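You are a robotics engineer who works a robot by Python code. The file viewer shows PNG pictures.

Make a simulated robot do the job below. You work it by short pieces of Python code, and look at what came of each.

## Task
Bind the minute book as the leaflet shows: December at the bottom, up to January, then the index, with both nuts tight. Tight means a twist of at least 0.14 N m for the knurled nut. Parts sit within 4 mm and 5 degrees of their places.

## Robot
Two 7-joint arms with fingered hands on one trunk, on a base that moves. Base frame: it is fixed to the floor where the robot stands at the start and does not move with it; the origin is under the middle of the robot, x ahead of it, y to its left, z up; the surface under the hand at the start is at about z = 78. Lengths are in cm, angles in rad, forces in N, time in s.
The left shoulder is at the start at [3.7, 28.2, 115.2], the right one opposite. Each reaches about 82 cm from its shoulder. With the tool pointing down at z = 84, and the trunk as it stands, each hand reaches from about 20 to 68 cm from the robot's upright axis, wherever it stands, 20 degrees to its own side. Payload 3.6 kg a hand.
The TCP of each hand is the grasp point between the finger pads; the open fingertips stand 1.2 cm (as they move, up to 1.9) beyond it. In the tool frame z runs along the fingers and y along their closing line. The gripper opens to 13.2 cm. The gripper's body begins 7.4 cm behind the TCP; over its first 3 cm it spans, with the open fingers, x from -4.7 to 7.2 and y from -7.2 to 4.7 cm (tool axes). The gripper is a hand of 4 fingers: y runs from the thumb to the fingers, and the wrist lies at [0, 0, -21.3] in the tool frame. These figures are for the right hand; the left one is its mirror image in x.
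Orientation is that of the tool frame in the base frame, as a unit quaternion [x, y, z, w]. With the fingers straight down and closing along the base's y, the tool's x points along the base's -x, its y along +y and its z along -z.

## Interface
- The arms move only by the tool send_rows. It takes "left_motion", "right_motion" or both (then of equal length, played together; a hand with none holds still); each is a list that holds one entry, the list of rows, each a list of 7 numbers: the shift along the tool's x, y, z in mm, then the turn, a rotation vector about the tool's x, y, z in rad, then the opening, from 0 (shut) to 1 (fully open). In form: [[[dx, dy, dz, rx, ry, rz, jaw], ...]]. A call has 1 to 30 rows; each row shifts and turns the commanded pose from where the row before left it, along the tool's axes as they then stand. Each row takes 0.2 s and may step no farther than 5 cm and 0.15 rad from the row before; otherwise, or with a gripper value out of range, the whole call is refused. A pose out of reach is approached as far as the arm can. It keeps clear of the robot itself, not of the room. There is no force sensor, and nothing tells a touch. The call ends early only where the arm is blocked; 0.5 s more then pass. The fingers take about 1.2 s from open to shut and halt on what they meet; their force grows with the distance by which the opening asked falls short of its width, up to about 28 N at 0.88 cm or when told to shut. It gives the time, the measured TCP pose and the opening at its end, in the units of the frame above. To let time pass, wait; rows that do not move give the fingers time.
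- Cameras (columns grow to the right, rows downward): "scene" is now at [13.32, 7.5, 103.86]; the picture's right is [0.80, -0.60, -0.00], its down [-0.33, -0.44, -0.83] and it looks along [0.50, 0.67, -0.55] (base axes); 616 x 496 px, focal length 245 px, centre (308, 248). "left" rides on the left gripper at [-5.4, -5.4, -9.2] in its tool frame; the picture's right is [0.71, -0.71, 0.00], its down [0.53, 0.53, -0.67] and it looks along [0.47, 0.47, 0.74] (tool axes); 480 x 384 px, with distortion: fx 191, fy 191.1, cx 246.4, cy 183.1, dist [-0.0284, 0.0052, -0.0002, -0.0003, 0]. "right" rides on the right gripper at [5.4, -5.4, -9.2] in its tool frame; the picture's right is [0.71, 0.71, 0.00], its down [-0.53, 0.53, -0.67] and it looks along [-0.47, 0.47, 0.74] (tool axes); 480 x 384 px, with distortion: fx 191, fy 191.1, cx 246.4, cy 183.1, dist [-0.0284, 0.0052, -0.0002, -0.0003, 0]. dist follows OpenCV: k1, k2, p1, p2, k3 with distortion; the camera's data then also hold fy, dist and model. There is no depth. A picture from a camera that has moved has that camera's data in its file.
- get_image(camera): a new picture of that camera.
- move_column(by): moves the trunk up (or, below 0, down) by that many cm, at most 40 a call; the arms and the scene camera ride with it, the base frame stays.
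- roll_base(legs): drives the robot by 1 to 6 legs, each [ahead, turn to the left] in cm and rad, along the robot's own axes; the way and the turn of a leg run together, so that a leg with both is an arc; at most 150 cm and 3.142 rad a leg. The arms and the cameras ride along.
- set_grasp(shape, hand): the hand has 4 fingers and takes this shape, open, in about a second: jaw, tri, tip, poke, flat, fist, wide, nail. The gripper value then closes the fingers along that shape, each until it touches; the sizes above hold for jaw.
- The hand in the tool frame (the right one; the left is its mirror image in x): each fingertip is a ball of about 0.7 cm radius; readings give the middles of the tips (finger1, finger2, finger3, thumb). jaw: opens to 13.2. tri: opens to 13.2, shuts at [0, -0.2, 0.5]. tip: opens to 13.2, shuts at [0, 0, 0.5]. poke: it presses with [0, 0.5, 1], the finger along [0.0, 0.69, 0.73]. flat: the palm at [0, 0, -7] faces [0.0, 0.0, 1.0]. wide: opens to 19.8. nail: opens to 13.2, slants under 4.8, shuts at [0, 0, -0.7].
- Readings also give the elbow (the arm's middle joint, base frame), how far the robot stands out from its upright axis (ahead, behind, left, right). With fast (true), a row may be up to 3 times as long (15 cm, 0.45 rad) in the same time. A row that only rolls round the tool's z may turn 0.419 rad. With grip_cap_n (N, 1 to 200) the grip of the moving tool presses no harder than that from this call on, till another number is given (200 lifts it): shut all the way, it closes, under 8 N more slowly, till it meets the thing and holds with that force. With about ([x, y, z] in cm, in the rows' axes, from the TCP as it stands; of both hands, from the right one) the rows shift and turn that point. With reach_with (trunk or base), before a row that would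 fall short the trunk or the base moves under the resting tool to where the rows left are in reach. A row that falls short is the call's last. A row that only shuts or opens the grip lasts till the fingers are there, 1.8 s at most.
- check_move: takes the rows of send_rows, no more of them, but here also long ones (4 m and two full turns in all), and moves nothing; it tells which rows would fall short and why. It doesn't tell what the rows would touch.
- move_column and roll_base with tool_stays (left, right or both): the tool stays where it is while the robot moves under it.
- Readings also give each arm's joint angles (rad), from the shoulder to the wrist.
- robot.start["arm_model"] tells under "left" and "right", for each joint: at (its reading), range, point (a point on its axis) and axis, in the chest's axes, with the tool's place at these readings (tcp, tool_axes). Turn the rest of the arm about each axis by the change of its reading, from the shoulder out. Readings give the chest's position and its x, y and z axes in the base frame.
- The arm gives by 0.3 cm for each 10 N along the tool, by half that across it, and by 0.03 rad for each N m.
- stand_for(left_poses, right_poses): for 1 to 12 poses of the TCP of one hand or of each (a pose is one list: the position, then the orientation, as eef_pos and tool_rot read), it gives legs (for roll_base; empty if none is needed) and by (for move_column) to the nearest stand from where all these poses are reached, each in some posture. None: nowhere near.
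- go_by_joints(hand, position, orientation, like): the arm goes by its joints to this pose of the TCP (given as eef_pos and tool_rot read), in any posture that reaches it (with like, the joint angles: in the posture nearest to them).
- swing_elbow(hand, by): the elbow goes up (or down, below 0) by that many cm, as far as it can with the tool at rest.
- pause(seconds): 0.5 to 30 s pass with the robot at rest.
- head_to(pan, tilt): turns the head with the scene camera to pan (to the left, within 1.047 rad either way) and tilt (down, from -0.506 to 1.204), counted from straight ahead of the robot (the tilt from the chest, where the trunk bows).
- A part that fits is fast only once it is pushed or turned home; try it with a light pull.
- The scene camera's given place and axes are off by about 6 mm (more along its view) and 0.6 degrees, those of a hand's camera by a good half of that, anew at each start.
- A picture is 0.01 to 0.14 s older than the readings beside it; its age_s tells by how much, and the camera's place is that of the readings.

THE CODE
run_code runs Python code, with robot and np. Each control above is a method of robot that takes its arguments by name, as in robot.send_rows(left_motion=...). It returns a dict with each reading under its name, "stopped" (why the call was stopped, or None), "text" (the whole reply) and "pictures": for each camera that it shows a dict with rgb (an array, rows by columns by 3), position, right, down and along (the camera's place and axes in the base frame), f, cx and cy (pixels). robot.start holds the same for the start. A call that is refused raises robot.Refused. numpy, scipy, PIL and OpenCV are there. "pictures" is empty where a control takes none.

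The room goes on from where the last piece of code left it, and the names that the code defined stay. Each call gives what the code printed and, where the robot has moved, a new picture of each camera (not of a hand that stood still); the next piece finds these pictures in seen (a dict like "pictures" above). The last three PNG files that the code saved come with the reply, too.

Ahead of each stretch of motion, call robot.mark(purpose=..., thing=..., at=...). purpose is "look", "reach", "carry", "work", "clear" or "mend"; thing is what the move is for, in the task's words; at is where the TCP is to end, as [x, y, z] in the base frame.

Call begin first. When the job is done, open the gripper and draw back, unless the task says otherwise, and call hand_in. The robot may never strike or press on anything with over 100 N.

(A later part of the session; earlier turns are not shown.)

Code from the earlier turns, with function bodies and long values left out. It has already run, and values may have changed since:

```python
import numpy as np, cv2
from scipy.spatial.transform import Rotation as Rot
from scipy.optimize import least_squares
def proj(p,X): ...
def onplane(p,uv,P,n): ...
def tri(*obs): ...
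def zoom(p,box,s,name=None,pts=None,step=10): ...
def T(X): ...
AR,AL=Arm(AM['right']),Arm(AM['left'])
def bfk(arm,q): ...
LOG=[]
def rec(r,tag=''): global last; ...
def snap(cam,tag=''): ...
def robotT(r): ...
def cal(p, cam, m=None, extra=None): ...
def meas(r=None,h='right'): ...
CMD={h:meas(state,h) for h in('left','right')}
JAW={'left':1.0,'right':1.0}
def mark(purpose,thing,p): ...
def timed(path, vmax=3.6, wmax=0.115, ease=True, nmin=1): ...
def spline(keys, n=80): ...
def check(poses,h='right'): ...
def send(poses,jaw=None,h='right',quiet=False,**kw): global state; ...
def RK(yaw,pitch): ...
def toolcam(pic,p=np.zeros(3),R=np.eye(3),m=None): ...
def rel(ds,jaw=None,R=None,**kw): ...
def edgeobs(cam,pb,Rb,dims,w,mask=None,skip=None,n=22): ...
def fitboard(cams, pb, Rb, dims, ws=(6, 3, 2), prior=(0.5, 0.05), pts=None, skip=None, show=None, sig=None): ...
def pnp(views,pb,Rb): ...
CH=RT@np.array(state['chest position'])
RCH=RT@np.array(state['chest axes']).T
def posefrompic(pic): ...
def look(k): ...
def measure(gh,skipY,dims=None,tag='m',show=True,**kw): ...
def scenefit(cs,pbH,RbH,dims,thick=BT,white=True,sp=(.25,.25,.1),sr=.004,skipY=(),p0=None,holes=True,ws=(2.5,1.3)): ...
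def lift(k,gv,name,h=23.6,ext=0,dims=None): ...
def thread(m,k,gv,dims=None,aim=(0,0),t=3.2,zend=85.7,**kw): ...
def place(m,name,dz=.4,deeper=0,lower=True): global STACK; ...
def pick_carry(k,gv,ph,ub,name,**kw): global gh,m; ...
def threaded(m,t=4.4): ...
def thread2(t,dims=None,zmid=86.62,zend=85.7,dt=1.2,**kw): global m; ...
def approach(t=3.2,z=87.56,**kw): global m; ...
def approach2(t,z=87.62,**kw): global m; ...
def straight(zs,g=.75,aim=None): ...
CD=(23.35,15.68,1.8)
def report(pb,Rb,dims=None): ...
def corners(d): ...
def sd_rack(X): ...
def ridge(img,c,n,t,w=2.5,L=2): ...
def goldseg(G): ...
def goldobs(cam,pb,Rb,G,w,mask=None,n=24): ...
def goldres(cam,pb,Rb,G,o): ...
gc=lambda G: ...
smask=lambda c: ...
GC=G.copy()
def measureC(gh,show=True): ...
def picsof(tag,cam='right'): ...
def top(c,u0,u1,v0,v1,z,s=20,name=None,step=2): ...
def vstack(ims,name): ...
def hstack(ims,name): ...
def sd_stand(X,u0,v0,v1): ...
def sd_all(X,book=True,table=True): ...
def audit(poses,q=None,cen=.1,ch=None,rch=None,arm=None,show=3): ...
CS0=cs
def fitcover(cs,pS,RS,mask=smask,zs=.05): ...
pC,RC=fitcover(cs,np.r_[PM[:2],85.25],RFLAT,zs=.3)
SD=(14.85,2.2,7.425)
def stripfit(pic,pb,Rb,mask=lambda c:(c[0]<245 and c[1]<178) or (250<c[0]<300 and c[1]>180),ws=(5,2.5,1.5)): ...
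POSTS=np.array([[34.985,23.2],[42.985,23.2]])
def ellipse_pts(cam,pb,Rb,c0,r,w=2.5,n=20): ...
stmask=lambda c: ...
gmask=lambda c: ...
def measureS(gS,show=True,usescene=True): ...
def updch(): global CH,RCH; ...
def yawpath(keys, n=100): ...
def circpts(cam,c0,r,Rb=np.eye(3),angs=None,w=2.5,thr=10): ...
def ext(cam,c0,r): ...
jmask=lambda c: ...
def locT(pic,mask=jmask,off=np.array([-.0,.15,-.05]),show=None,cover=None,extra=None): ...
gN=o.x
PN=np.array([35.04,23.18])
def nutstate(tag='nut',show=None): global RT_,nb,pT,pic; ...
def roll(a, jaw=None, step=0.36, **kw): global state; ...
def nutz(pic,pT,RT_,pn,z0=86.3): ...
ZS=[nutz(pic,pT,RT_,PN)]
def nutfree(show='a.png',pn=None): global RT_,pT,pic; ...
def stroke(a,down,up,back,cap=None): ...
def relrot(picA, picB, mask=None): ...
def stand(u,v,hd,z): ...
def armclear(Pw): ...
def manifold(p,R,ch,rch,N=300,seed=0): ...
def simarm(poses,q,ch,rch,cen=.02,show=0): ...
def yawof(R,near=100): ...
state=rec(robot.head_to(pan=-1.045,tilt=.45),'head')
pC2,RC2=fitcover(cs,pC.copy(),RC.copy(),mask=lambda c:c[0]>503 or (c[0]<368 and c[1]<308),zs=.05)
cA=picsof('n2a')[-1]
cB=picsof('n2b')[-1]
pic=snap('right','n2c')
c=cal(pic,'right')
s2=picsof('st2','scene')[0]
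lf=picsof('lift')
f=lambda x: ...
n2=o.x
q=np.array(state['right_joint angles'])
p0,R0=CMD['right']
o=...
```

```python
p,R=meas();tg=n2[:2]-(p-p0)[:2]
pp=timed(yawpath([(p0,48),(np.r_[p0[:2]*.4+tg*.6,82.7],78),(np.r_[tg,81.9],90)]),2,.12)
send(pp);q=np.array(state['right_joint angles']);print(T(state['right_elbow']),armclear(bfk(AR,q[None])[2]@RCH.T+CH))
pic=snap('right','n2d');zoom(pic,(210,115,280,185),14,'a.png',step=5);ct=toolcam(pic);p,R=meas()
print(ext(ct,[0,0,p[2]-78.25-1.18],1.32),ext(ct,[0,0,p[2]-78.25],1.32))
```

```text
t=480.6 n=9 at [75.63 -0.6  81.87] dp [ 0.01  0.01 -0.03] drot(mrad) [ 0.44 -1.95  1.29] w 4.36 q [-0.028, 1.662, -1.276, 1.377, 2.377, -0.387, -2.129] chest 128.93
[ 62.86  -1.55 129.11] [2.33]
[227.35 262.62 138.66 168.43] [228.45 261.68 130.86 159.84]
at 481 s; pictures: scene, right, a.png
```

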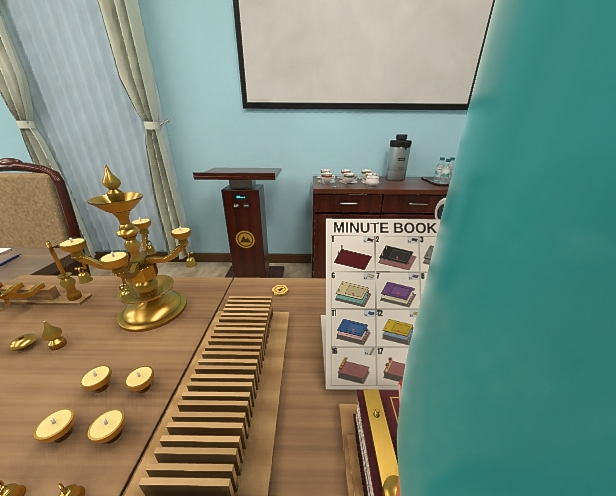

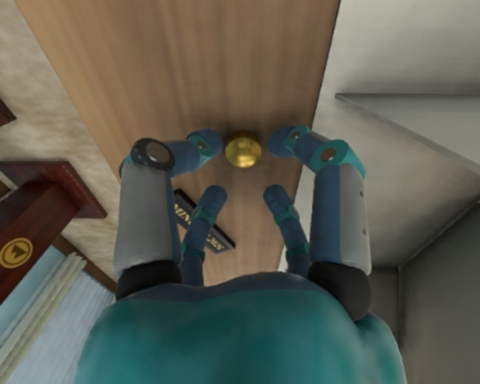

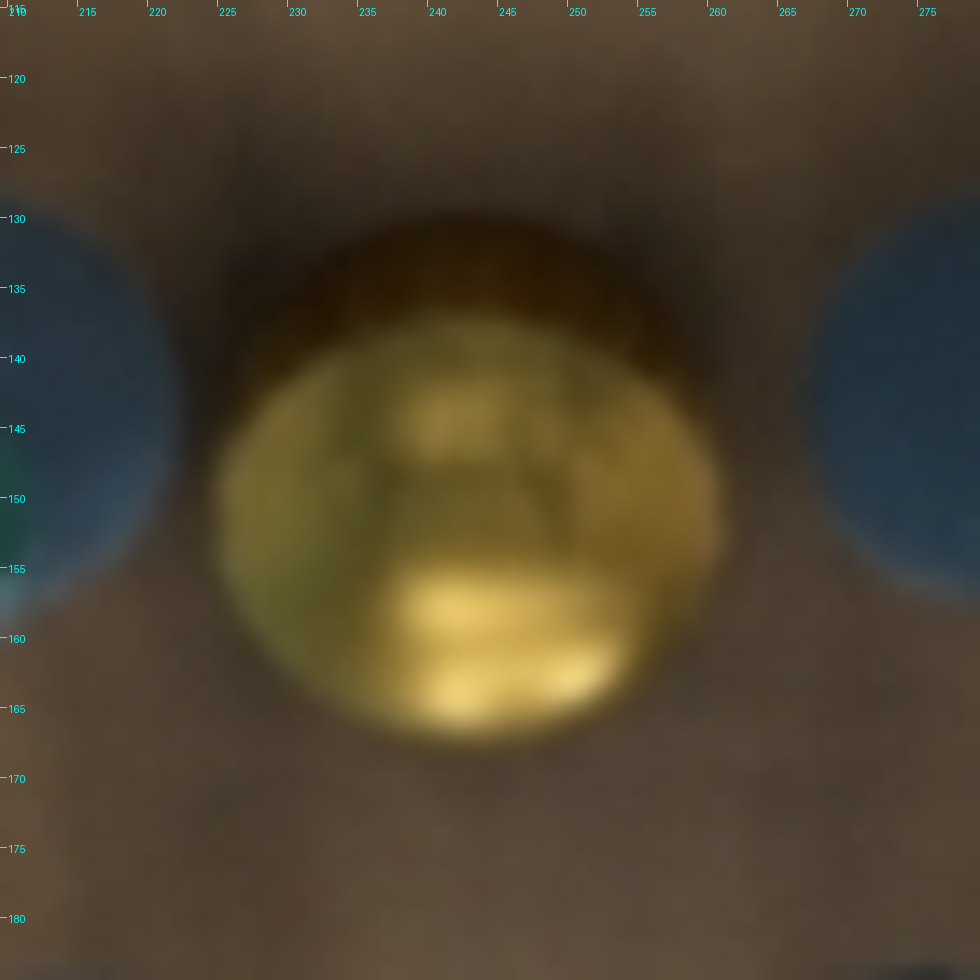

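```python
zt=p[2]-78.25
f=lambda x:np.r_[ext(ct,np.r_[x,zt-1.18],1.35)-[224.8,261.5,136.7,167.7],ext(ct,np.r_[x,zt],1.35)[2]-129.3]
o=least_squares(f,[0,0]);print(o.x,o.fun)
p0,R0=CMD['right'];d=R0@np.r_[o.x,0];dz=79.6-(p[2]+p0[2])/2
pp=[(p0+d*a+[0,0,dz*g],R0) for a,g in((.7,.25),(1,.62),(1,.9),(1,1))];simarm(pp,state['right_joint angles'],CH,RCH,show=3)
send(pp);pic=snap('right','n2e');zoom(pic,(200,125,290,205),10,'a.png',step=5);ct=toolcam(pic);p,R=meas()
print(ext(ct,[0,0,1.35-1.18],1.32),ext(ct,[0,0,1.35],1.32))
```

```text
[-0.02 -0.17] [ 0.22 -0.22  0.17 -0.06 -0.16]
0 [75.7 -0.7 81.3] yaw 90 [-0.02  1.64 -1.27  1.35  2.37 -0.4  -2.13] err 0.0 arm 2.4 hand 1.0 marg 0.49 elbow [ 63.  -2. 128.]
3 [75.8 -0.7 79.6] yaw 90 [-0.02  1.58 -1.27  1.29  2.36 -0.4  -2.13] err 0.0 arm 1.6 hand 0.6 marg 0.50 elbow [ 62.  -2. 127.]
t=481.7 n=4 at [75.84 -0.74 79.51] dp [ 0.08 -0.01 -0.1 ] drot(mrad) [ 0.44 -1.95 -1.47] w 4.36 q [-0.028, 1.585, -1.267, 1.293, 2.365, -0.398, -2.142] chest 128.93
[224.79 264.81 156.96 188.11] [226.2  263.61 146.83 177.31]
at 482 s; pictures: scene, right, a.png
```

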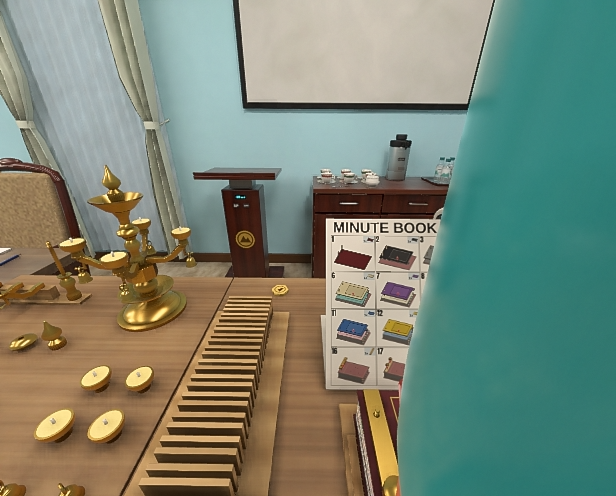

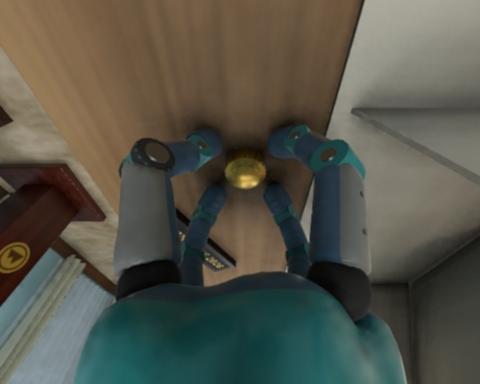

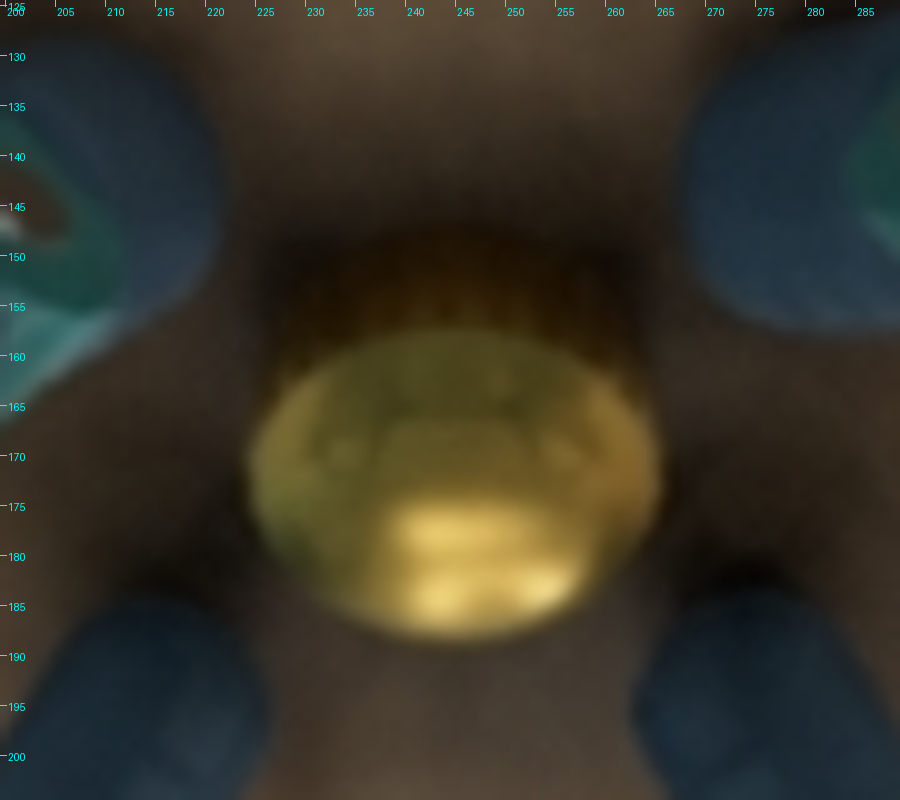

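```python
rel([[0,0,0]],jaw=[0]);print(state['right_fingertips']);assert 2.0<state['right_width']<2.9
picA=snap('right','n2f')
p0=CMD['right'][0];q=np.array(state['right_joint angles']);updch()
for up in(9,):
  ch4=CH+[0,0,up];p4=p0+[0,0,up]
  for ye in(200,240):
    path=yawpath([(p4,90),([77,2,96],92),([78,19,103],100),([70,37,104.5],90+(ye-90)*.35),([55,37,98],90+(ye-90)*.65),([45,27,92],90+(ye-90)*.92),([43.1,22.9,89.7],ye)])
    print('--',up,ye);o=simarm(timed(path,4,.13),q,ch4,RCH,show=4)
    simarm([(np.array([43.1,22.9,87.5]),RK(y,0)) for y in np.linspace(ye,ye-330,23)],o[-1][0],ch4,RCH,cen=0,show=4)
```

```text
t=483.3 n=1 at [75.83 -0.73 79.52] dp [ 0.07 -0.   -0.09] drot(mrad) [ 0.44 -1.95 -1.47] w 1.89 q [-0.028, 1.585, -1.267, 1.293, 2.363, -0.398, -2.14] chest 128.93
[[1.63, 0.03, 0.5], [-0.04, 1.71, 0.48], [-1.57, 0.07, 0.49], [0.0, -1.52, 0.54]]
Traceback (most recent call last):
  File "code184", line 2, in <module>
    rel([[0,0,0]],jaw=[0]);print(state['right_fingertips']);assert 2.0<state['right_width']<2.9
                                                                   ^^^^^^^^^^^^^^^^^^^^^^^^^^^^
AssertionError
at 483 s; pictures: scene, right
```

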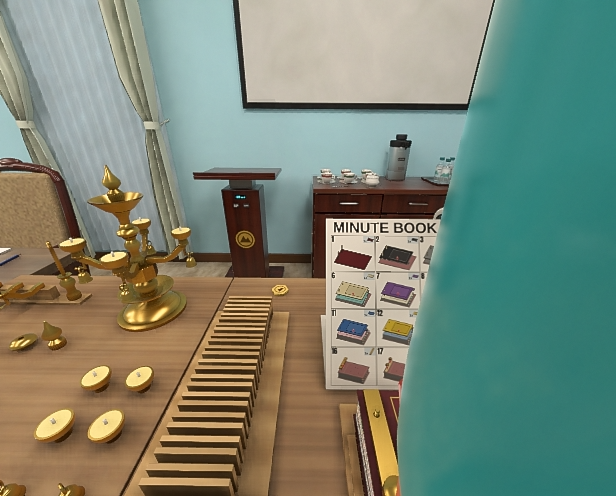

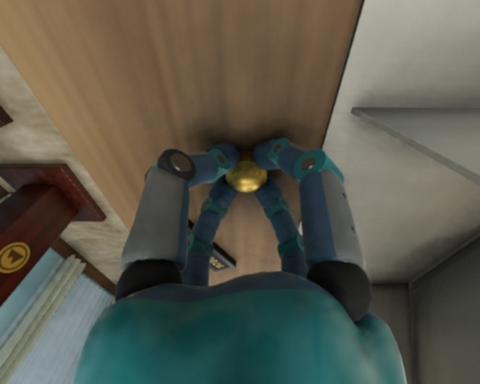

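```python
picA=snap('right','n2f');zoom(picA,(210,135,280,205),14,'a.png',step=5)
p0=CMD['right'][0];q=np.array(state['right_joint angles']);updch()
for up in(9,):
  ch4=CH+[0,0,up];p4=p0+[0,0,up]
  for ye in(200,240):
    path=yawpath([(p4,90),([77,2,96],92),([78,19,103],100),([70,37,104.5],90+(ye-90)*.35),([55,37,98],90+(ye-90)*.65),([45,27,92],90+(ye-90)*.92),([43.1,22.9,89.7],ye)])
    print('--',up,ye);o=simarm(timed(path,4,.13),q,ch4,RCH,show=4)
    simarm([(np.array([43.1,22.9,87.5]),RK(y,0)) for y in np.linspace(ye,ye-330,23)],o[-1][0],ch4,RCH,cen=0,show=4)
```

```text
-- 9 200
0 [76.  -0.5 89.9] yaw 90 [-0.03  1.62 -1.26  1.32  2.36 -0.41 -2.13] err 0.0 arm 6.0 hand 3.3 marg 0.50 elbow [ 63.  -1. 137.]
4 [ 77.6   8.7 100.2] yaw 95 [ 0.2   1.86 -1.22  1.61  2.05 -0.59 -1.77] err 0.0 arm 14.8 hand 5.0 marg 0.70 elbow [ 63.   0. 145.]
8 [ 77.3  24.2 103.6] yaw 105 [ 0.49  1.69 -1.06  1.65  1.68 -0.97 -1.47] err 0.0 arm 17.6 hand 5.1 marg 0.87 elbow [ 65.   4. 141.]
12 [ 70.3  37.  104.5] yaw 128 [ 0.72  1.43 -1.05  1.74  1.46 -1.21 -1.48] err 0.0 arm 17.4 hand 3.7 marg 0.77 elbow [ 66.  10. 136.]
16 [56.8 37.  99. ] yaw 157 [ 0.66  1.29 -1.17  2.06  1.15 -1.2  -1.5 ] err 0.0 arm 14.4 hand 2.8 marg 0.45 elbow [ 66.  12. 132.]
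20 [46.5 29.3 93.2] yaw 186 [ 0.51  1.2  -1.39  2.29  0.71 -1.19 -1.62] err 0.0 arm 14.7 hand 6.5 marg 0.22 elbow [ 64.  11. 127.]
23 [43.1 22.9 89.7] yaw 200 [ 0.37  1.19 -1.53  2.31  0.43 -1.15 -1.74] err 0.0 arm 13.8 hand 8.1 marg 0.20 elbow [ 63.   8. 125.]
0 [43.1 22.9 87.5] yaw 200 [ 0.36  1.14 -1.54  2.23  0.41 -1.11 -1.74] err 0.0 arm 12.7 hand 7.0 marg 0.28 elbow [ 63.   8. 124.]
4 [43.1 22.9 87.5] yaw 140 [ 0.1   1.11 -1.23  2.23  0.43 -1.19 -0.9 ] err 0.0 arm 11.9 hand 7.8 marg 0.28 elbow [ 60.   3. 122.]
8 [43.1 22.9 87.5] yaw 80 [-0.15  1.   -0.92  2.22  0.42 -1.29 -0.09] err 0.0 arm 11.8 hand 7.8 marg 0.29 elbow [ 56.  -1. 119.]
12 [43.1 22.9 87.5] yaw 20 [-0.39  0.78 -0.6   2.21  0.36 -1.41  0.66] err 0.0 arm 15.1 hand 7.8 marg 0.30 elbow [ 48.  -5. 116.]
16 [43.1 22.9 87.5] yaw -40 [-0.55  0.45 -0.32  2.2   0.23 -1.53  1.32] err 0.0 arm 16.0 hand 7.8 marg 0.31 elbow [ 38.  -5. 113.]
20 [43.1 22.9 87.5] yaw 260 [-0.63  0.05 -0.08  2.19  0.05 -1.59  1.94] err 0.0 arm 16.0 hand 7.8 marg 0.32 elbow [ 27.  -1. 111.]
22 [43.1 22.9 87.5] yaw 230 [-0.63 -0.16  0.04  2.19 -0.05 -1.59  2.24] err 0.0 arm 16.0 hand 7.8 marg 0.24 elbow [ 22.   3. 111.]
-- 9 240
0 [76.  -0.5 89.8] yaw 90 [-0.03  1.62 -1.26  1.32  2.36 -0.41 -2.13] err 0.0 arm 5.9 hand 3.3 marg 0.50 elbow [ 63.  -1. 137.]
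4 [ 77.6   8.3 100. ] yaw 95 [ 0.19  1.86 -1.23  1.6   2.06 -0.58 -1.78] err 0.0 arm 14.6 hand 5.0 marg 0.70 elbow [ 63.   0. 145.]
8 [ 77.6  23.2 103.5] yaw 105 [ 0.47  1.7  -1.06  1.65  1.7  -0.95 -1.5 ] err 0.0 arm 17.6 hand 5.3 marg 0.86 elbow [ 65.   3. 141.]
12 [ 72.4  35.6 104.4] yaw 132 [ 0.69  1.46 -1.04  1.69  1.49 -1.19 -1.63] err 0.0 arm 17.4 hand 3.6 marg 0.82 elbow [ 66.   9. 137.]
16 [ 64.3  37.  102.7] yaw 161 [ 0.7   1.4  -1.09  1.92  1.35 -1.19 -1.83] err 0.0 arm 15.5 hand 2.7 marg 0.59 elbow [ 66.  10. 135.]
20 [54.5 36.9 97.7] yaw 189 [ 0.67  1.24 -1.22  2.09  1.08 -1.2  -1.98] err 0.0 arm 14.5 hand 3.0 marg 0.42 elbow [ 66.  13. 131.]
24 [47.  30.2 93.6] yaw 218 [ 0.56  1.2  -1.41  2.28  0.75 -1.18 -2.19] err 0.0 arm 14.9 hand 7.4 marg 0.24 elbow [ 65.  11. 128.]
28 [43.1 22.9 89.7] yaw 240 [ 0.43  1.19 -1.6   2.31  0.42 -1.13 -2.39] err 0.0 arm 14.0 hand 8.9 marg 0.20 elbow [ 64.   9. 126.]
0 [43.1 22.9 87.5] yaw 240 [ 0.41  1.14 -1.61  2.23  0.4  -1.09 -2.4 ] err 0.0 arm 12.8 hand 7.8 marg 0.28 elbow [ 63.   9. 124.]
4 [43.1 22.9 87.5] yaw 180 [ 0.15  1.12 -1.29  2.23  0.42 -1.17 -1.56] err 0.0 arm 12.1 hand 6.6 marg 0.28 elbow [ 61.   4. 122.]
8 [43.1 22.9 87.5] yaw 120 [-0.1   1.03 -0.98  2.22  0.42 -1.27 -0.73] err 0.0 arm 11.6 hand 7.8 marg 0.29 elbow [ 57.  -0. 120.]
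12 [43.1 22.9 87.5] yaw 60 [-0.34  0.84 -0.66  2.21  0.38 -1.39  0.03] err 0.0 arm 13.9 hand 7.8 marg 0.30 elbow [ 50.  -4. 117.]
16 [43.1 22.9 87.5] yaw 0 [-0.52  0.52 -0.38  2.2   0.26 -1.51  0.7 ] err 0.0 arm 16.0 hand 7.8 marg 0.31 elbow [ 40.  -6. 113.]
20 [43.1 22.9 87.5] yaw -60 [-0.62  0.13 -0.13  2.2   0.09 -1.58  1.33] err 0.0 arm 16.0 hand 7.8 marg 0.32 elbow [ 29.  -2. 111.]
22 [43.1 22.9 87.5] yaw 270 [-0.63 -0.08 -0.01  2.19 -0.01 -1.59  1.63] err 0.0 arm 16.0 hand 7.8 marg 0.32 elbow [ 24.   1. 111.]
at 483 s; pictures: a.png
```

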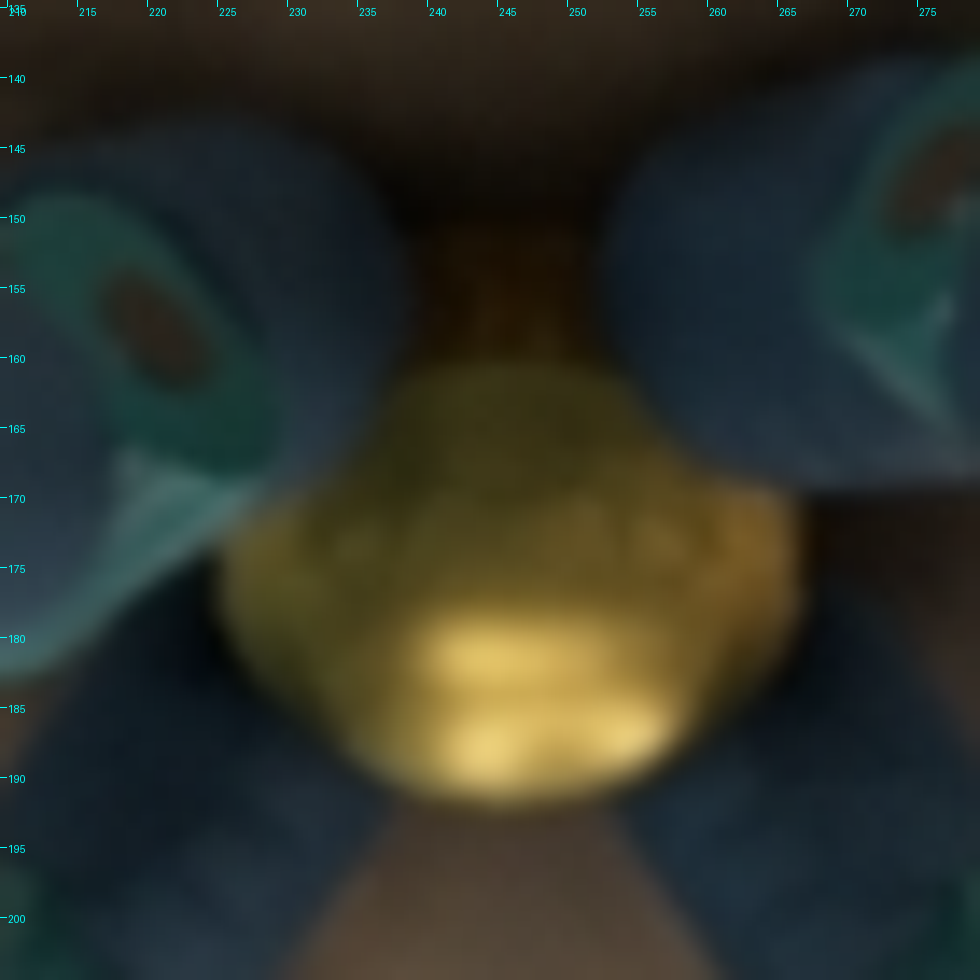

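```python
mark('carry','second knurled nut',[43,23.2,88])
z0=state['chest position'][2]
state=rec(robot.move_column(by=9),'col');updch();print(state['stopped'],CH,meas()[0])
CMD['right']=(CMD['right'][0]+[0,0,state['chest position'][2]-z0],CMD['right'][1]);print(meas()[0]-CMD['right'][0])
p4=CMD['right'][0];ye=232
path=yawpath([(p4,90),([77.3,2,96],92),([78.5,19,103],102),([70,38.5,105],90+(ye-90)*.38),([55,38.5,98.5],90+(ye-90)*.68),([45,27.5,92.3],90+(ye-90)*.93),([43.0,22.9,89.7],ye)])
pp=timed(path,3.9,.135);o=simarm(pp,state['right_joint angles'],CH,RCH);ck=check(pp);print(len(pp),ck,min(a[2] for a in o),min(a[3] for a in o),o[-1][0])
assert ck.startswith('every') and min(a[3] for a in o)>2.5
send(pp);print(T(state['right_elbow']),state['right_fingertips'])
pic=snap('right','n2g');zoom(pic,(210,130,280,200),14,'a.png',step=5)
```

```text
None [  9.48  25.58 138.11] [75.71 -0.64 88.37]
[-0.05  0.08 -0.42]
27 every row is in reach 6.075700211334588 3.410847003083873 [ 0.15  1.15 -1.27  2.3   0.45 -1.22 -2.46]
t=490.7 n=27 at [42.96 22.86 89.31] dp [-0.04 -0.04 -0.39] drot(mrad) [-1.56  4.19  2.4 ] w 1.91 q [0.143, 1.154, -1.264, 2.306, 0.447, -1.216, -2.466] chest 137.77
[ 60.84   3.64 123.32] [[1.63, 0.03, 0.5], [-0.04, 1.71, 0.48], [-1.57, 0.07, 0.49], [0.0, -1.52, 0.54]]
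at 491 s; pictures: scene, right, left, a.png
```

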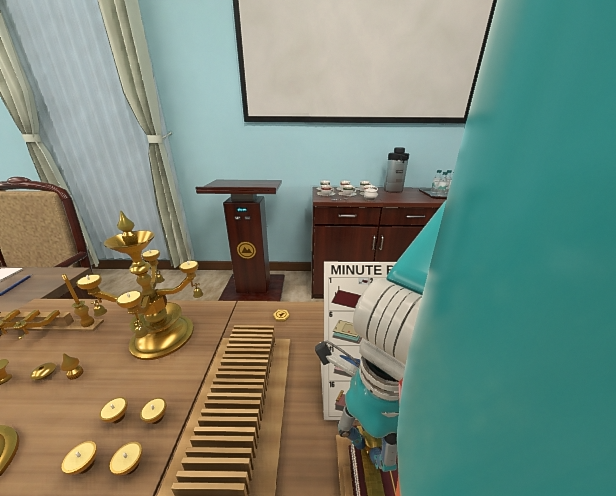

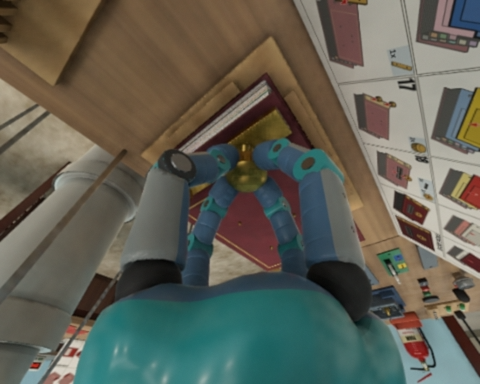

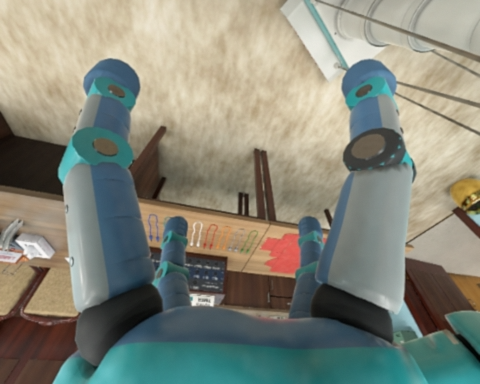

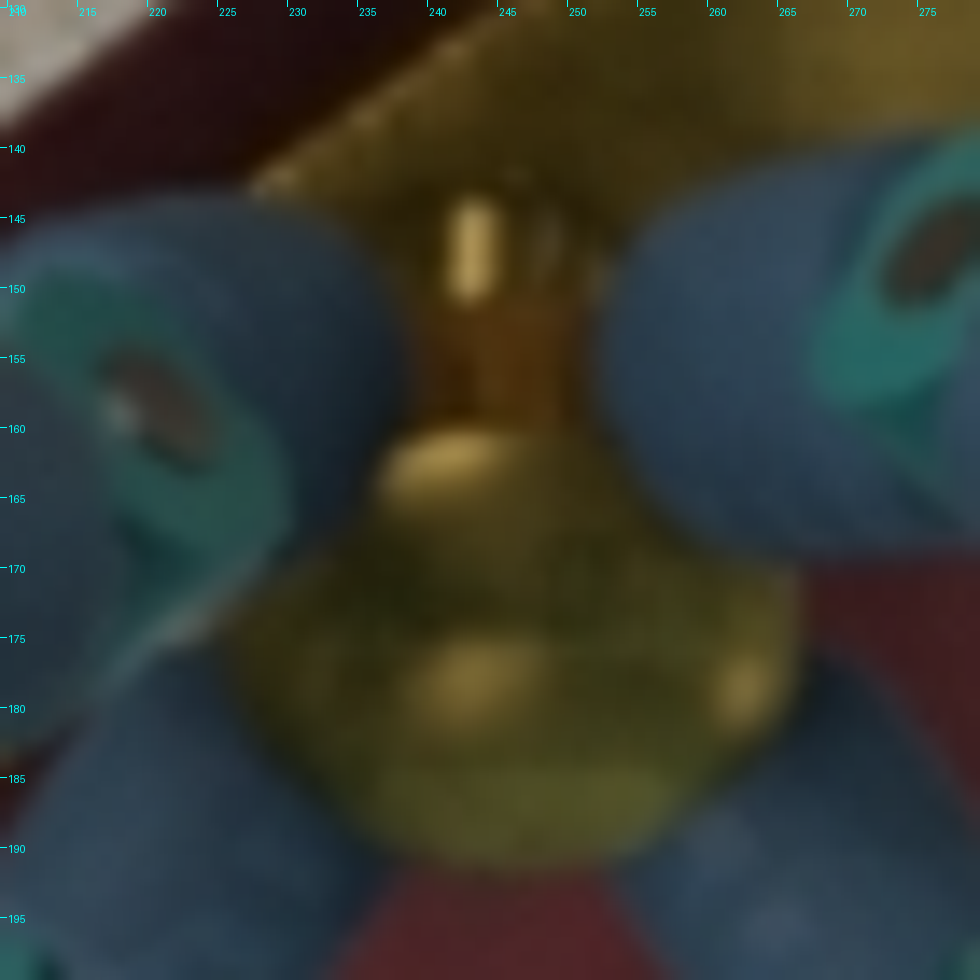

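```python
last=[r['pictures']['right'] for t,r in LOG if t=='nute'][-1]
def locP(pic,p0,R0,mask,ws=(3,2.5,2),edges=(),show=None,sp=.2,gmask=None):
    # edges: list of (pb,Rb,dims,skip)
    pT,RT_=p0.copy(),R0.copy()
    for w in ws:
        c=toolcam(pic,pT,RT_);oG=goldobs(c,pC,RC,GC,w,gmask or mask,n=60);E=[(pb,Rb,edgeobs(c,pb,Rb,d,w,mask,skip=sk,n=50)) for pb,Rb,d,sk in edges]
        def f(x,parts=False):
            p1=pT+x[:3];R1=Rot.from_rotvec(x[3:]).as_matrix()@RT_;c=toolcam(pic,p1,R1)
            a=[goldres(c,pC,RC,GC,oG)/.3 if len(oG) else np.zeros(0)]+[((proj(c,pb+o[0]@Rb.T)-o[1])*o[2]).sum(1)/.4 if len(o[0]) else np.zeros(0) for pb,Rb,o in E]+[(p1-p0)/sp,Rot.from_matrix(R1@R0.T).as_rotvec()/.005]
            return a if parts else np.concatenate(a)
        o=least_squares(f,np.zeros(6),loss='soft_l1');o=least_squares(f,o.x,loss='cauchy');a=f(o.x,True);pT=pT+o.x[:3];RT_=Rot.from_rotvec(o.x[3:]).as_matrix()@RT_
    print(' tool',pT,'vs prior',pT-p0,'tilt',np.degrees(RT_[:2,2]),[(len(b),np.median(np.abs(b)).round(2)) for b in a[:-2] if len(b)])
    if show:zoom(pic,show[1],show[2],show[0],step=20,pts=np.vstack(([oG[:,2:4]] if len(oG) else [])+[o[1] for _,_,o in E if len(o[0])]))
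    return pT,RT_
pp_,Rp_=posefrompic(last);m2=lambda c:(128<c[0]<365 and c[1]>125) or (112<c[0]<378 and c[1]>160) or c[1]>275
pL,RL=locP(last,pp_+[0,.05,-.1],Rp_,m2);cL=toolcam(last,pL,RL)
pSt,RSt,info,obs=fitboard([(cL,m2)],np.array([39.04,23.18,86.05]),np.eye(3),SD,ws=(3,2,1.5),prior=(.1,.004));print(pSt,np.degrees(Rot.from_matrix(RSt).as_rotvec()),info)
zoom(last,(40,80,220,180),7,'a.png',pts=np.vstack([obs[0][1],proj(cL,[[43.04,23.18,z] for z in(86.05,87.05)])]))
zoom(pic,(170,60,330,275),5,'b.png')
```

```text
tool [34.98 23.4  87.2 ] vs prior [-0.01  0.14  0.15] tilt [-0.1  0.1] [(82, np.float64(0.05))]
[39.19 23.25 85.97] [-0.19  0.04  0.05] [[(0, None), (22, -0.01), (7, -0.02), (5, 0.0)]]
at 491 s; pictures: a.png, b.png
```

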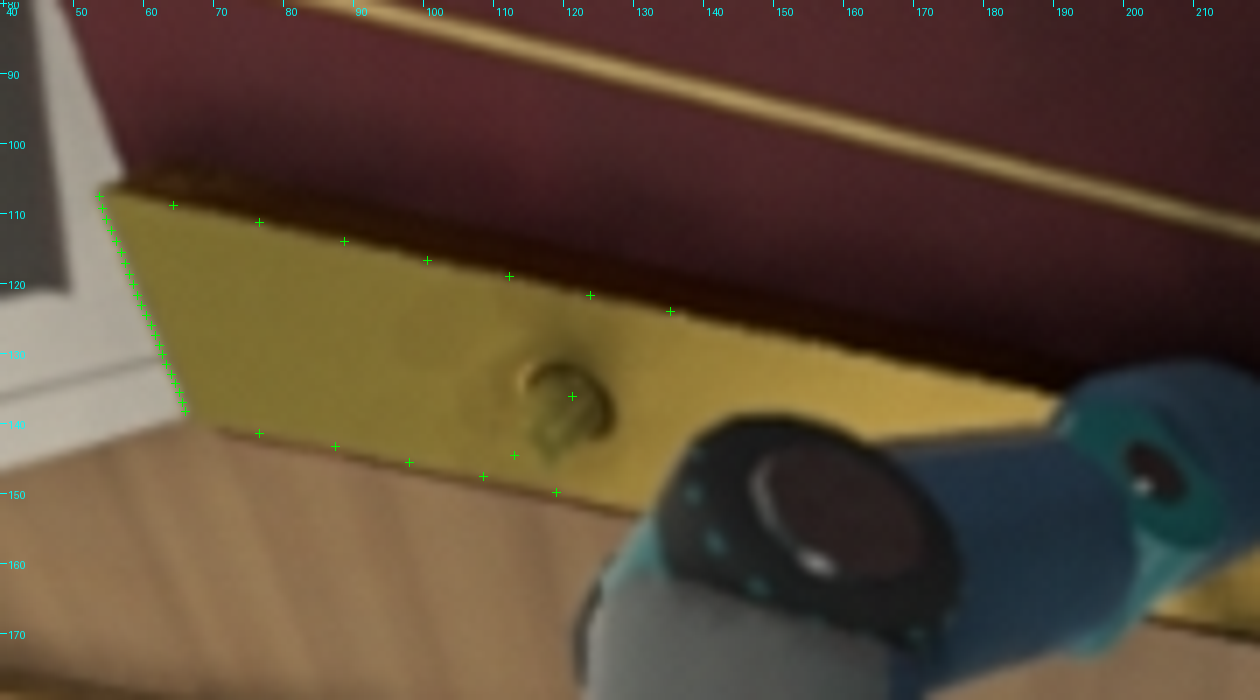

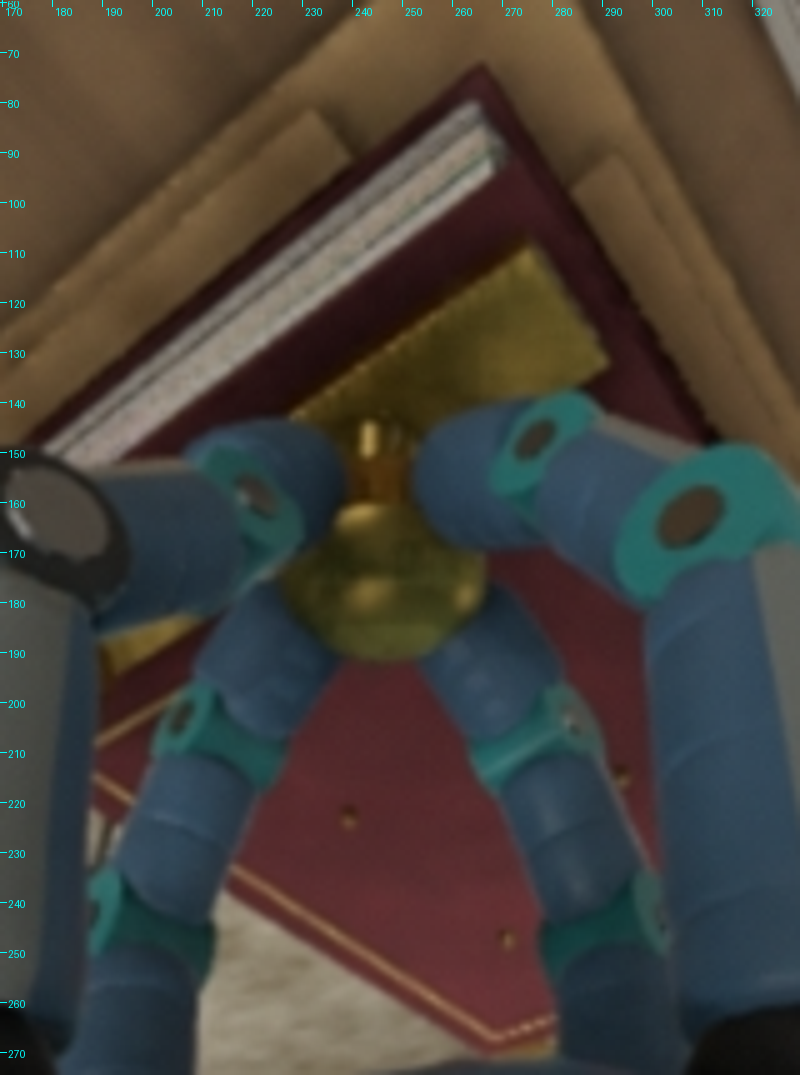

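```python
import inspect
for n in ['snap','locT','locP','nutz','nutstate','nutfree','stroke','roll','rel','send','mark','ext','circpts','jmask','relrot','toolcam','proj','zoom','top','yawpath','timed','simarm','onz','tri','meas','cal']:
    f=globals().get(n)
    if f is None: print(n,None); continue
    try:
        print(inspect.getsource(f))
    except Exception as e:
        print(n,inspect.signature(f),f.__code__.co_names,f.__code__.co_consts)
print(PN,gN,POSTS,pC,pC2,pSt)
print(meas(),CMD,JAW)
```

```text
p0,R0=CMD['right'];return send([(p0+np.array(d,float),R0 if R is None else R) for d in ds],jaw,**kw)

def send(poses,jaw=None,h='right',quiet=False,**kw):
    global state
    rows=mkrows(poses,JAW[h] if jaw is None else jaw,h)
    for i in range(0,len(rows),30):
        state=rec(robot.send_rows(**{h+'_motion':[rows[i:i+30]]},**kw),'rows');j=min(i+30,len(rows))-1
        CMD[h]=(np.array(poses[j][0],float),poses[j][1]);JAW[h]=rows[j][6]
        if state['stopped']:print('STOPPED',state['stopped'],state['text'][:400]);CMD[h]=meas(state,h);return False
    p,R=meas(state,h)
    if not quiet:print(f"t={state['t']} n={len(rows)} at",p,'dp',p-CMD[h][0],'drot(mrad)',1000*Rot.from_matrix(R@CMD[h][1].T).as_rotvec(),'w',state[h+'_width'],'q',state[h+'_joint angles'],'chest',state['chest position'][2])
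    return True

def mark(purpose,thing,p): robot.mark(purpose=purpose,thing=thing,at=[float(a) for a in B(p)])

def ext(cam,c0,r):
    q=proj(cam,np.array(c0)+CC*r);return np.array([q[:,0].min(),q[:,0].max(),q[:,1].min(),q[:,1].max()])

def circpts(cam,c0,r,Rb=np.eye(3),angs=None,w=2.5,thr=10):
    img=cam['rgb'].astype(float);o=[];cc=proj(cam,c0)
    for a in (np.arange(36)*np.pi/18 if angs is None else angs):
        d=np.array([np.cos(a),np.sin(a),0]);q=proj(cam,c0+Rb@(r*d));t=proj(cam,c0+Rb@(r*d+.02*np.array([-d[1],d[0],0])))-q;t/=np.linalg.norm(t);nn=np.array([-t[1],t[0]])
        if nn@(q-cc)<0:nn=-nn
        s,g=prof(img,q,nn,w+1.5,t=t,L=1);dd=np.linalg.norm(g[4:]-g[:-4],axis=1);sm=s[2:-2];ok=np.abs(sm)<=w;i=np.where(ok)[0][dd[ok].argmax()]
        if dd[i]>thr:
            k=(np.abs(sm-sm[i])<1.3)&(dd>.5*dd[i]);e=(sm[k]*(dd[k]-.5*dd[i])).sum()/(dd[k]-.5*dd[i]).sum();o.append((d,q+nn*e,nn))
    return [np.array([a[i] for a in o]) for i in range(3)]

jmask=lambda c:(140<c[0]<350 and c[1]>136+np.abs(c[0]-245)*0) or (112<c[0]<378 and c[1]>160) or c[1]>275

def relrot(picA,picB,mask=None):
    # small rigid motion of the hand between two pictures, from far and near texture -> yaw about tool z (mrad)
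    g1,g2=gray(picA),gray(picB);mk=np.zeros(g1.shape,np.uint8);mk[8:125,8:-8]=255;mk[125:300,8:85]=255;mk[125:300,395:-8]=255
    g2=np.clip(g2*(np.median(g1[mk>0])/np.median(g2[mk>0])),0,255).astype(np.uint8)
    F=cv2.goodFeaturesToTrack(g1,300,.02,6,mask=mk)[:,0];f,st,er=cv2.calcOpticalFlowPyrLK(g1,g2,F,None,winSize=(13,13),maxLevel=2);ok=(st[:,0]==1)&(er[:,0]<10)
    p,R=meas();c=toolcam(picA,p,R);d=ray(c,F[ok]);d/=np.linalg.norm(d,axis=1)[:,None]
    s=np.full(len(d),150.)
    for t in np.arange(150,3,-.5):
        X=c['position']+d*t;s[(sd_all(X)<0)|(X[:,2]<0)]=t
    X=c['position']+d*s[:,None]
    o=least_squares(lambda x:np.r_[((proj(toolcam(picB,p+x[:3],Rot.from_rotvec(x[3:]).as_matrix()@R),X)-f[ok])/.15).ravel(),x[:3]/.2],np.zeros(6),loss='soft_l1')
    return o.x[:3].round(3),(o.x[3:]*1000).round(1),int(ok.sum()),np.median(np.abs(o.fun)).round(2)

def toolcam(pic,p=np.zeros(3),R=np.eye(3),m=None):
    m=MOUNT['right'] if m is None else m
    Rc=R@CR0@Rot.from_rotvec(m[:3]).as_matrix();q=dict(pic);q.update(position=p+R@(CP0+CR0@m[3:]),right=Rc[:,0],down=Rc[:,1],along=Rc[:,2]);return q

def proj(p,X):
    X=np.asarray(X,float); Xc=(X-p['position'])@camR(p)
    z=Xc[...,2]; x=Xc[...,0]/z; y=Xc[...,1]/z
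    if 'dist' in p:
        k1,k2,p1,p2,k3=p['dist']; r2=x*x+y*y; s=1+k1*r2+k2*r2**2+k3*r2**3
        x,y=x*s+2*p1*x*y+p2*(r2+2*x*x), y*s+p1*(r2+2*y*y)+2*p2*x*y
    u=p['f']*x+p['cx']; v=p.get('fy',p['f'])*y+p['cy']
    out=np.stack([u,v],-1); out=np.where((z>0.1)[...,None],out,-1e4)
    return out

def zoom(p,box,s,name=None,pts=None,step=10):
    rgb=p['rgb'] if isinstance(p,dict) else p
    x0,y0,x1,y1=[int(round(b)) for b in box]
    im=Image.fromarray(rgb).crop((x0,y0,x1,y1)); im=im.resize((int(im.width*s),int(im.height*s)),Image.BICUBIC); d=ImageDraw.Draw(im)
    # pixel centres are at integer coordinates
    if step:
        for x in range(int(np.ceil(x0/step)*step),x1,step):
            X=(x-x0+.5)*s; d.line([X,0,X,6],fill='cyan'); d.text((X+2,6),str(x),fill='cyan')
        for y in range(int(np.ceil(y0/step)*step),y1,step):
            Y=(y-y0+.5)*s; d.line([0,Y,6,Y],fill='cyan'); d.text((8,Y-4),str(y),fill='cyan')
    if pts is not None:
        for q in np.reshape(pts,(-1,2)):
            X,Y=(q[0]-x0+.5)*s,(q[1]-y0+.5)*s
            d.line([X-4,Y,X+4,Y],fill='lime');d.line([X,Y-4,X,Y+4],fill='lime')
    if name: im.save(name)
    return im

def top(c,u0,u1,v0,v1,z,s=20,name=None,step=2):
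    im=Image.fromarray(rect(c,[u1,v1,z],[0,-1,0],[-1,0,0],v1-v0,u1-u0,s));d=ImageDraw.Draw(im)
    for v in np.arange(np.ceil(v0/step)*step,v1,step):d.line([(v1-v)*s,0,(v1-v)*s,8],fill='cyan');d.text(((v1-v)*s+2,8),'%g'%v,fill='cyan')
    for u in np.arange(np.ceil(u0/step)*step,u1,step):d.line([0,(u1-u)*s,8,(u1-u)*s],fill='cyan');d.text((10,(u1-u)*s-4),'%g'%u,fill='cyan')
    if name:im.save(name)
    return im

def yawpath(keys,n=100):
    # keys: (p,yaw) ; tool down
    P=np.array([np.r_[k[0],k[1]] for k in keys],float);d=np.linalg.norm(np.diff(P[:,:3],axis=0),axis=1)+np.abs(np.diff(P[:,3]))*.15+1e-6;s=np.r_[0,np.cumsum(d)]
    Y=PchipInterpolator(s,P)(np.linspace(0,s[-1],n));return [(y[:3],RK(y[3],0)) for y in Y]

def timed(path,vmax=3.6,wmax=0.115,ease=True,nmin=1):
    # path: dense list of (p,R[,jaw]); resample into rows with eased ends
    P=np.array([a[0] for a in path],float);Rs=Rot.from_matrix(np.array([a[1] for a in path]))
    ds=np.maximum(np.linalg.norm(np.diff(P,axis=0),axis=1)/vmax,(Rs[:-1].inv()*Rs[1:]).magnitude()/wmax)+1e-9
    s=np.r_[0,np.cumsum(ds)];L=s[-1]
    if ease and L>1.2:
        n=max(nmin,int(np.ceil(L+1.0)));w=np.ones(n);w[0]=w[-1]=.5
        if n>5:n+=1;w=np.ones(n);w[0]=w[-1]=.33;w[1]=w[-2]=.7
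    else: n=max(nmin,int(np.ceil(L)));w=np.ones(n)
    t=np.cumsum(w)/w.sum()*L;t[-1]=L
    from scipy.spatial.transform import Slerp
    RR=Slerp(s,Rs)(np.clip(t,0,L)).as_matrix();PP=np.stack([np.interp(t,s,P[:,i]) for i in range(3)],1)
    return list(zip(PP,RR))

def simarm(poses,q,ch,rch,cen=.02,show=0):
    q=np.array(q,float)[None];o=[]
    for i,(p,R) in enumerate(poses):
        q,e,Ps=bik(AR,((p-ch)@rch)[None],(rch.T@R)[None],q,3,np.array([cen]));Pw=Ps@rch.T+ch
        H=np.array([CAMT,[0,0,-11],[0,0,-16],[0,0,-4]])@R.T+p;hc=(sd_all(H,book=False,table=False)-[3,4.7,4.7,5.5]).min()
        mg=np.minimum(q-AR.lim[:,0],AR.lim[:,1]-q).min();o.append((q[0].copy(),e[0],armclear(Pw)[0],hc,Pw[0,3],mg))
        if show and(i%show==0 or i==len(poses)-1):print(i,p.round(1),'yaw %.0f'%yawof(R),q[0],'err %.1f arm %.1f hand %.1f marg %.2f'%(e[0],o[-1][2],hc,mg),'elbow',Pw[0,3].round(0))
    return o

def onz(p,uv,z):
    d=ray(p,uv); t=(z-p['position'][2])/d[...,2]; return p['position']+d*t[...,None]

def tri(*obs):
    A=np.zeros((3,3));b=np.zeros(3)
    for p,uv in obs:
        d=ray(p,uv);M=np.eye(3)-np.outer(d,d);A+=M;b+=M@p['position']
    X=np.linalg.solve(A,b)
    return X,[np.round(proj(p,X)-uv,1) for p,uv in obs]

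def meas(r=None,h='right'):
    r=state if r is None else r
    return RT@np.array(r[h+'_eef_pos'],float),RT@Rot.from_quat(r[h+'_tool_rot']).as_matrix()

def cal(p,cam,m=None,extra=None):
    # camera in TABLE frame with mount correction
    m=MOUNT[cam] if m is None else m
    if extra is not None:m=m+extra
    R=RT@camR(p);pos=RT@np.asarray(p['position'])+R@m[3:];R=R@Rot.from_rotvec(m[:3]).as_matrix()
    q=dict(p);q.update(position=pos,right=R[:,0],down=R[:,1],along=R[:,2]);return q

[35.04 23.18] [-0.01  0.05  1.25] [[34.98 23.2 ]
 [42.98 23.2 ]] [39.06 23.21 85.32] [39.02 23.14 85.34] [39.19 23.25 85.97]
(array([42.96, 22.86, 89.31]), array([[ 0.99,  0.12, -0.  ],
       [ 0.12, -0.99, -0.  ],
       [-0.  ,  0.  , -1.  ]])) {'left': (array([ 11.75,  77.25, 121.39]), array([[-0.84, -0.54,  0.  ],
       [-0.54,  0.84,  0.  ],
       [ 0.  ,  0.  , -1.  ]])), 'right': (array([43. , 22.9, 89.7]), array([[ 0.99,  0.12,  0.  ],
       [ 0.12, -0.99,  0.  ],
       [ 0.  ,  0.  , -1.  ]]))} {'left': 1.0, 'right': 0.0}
at 491 s; pictures: none, as the robot has not moved
```

```python
zoom(pic,(0,0,480,384),2,'a.png',step=40);zoom(pic,(205,110,290,205),10,'b.png')
print([l[:2] if isinstance(l,(list,tuple)) else type(l) for l in LOG[-5:]] if False else type(LOG),len(LOG))
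print(ZS)
```

```text
<class 'list'> 505
[np.float64(86.34153811341979), np.float64(86.28003758463133), np.float64(86.20737165499837), np.float64(86.11718555846149), np.float64(86.03532451081576), np.float64(85.94355367516737)]
at 491 s; pictures: a.png, b.png
```

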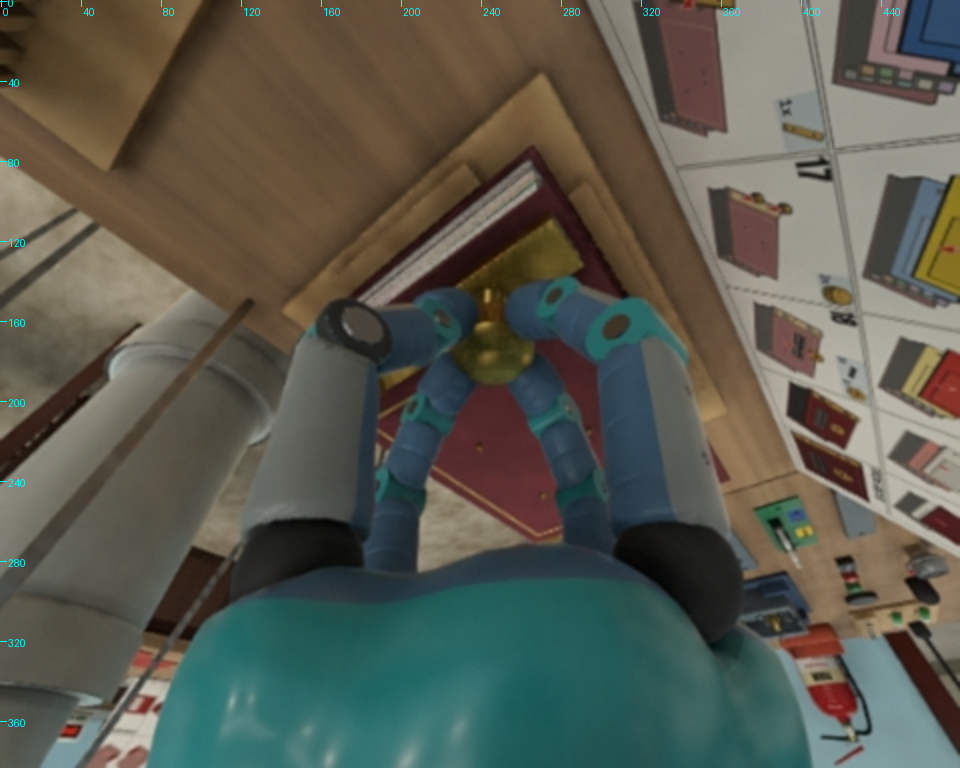

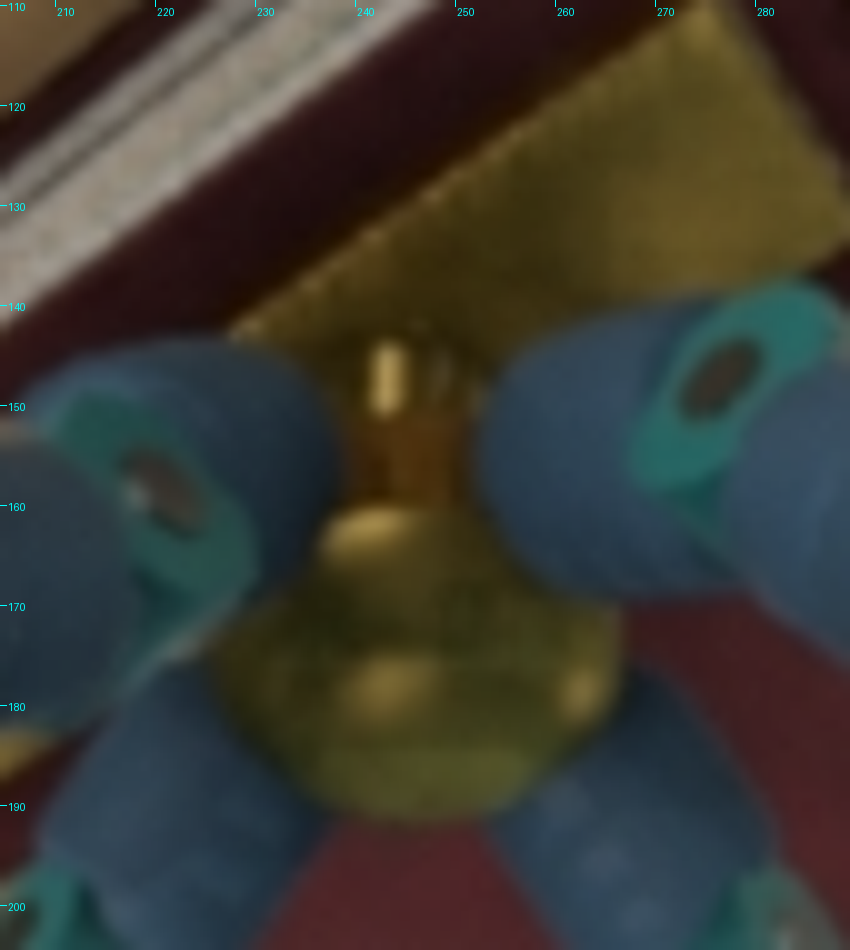

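```python
ct=toolcam(pic)
def fN(x):
    e=ext(ct,x-[0,0,1.18],1.32);b=ext(ct,x,1.32)
    return np.r_[e-np.array([224.8,267.2,160.2,192.2]),(b[2]-150.3)*.5]
o=least_squares(fN,[0,0,1.1]);print(o.x,o.fun);gN2=o.x
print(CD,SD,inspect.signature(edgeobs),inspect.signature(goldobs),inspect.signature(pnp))
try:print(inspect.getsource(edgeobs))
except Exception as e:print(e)
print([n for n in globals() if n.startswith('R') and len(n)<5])
p0,R0=meas()
m2=lambda c:(115<c[0]<345 and 138<c[1]<185) or (112<c[0]<195 and c[1]>150) or (297<c[0]<378 and c[1]>140) or c[1]>268 or (180<c[0]<235 and 170<c[1]<235) or (255<c[0]<300 and 170<c[1]<222)or(182<c[0]<212 and c[1]>220) or (275<c[0]<305 and c[1]>210)
```

```text
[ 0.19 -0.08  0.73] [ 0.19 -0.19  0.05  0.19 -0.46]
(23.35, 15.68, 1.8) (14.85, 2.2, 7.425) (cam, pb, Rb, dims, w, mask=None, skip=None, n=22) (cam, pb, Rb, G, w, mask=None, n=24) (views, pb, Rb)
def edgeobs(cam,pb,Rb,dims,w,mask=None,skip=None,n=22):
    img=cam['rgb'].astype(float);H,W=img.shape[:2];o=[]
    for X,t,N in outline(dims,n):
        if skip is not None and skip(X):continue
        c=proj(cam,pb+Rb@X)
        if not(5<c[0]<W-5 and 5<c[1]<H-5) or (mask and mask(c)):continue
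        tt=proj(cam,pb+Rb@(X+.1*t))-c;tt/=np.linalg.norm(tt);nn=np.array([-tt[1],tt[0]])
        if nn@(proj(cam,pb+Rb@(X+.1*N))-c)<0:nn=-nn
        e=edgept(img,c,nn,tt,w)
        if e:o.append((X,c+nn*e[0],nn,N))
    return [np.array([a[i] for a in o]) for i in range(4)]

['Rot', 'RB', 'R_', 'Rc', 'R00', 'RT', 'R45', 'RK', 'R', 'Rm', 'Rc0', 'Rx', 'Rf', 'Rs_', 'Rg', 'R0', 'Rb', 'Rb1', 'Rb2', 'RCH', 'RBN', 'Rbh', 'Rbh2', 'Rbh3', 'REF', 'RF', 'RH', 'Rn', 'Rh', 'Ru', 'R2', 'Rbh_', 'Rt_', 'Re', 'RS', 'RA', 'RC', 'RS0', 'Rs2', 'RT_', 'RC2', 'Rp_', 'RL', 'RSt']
at 491 s; pictures: none, as the robot has not moved
```

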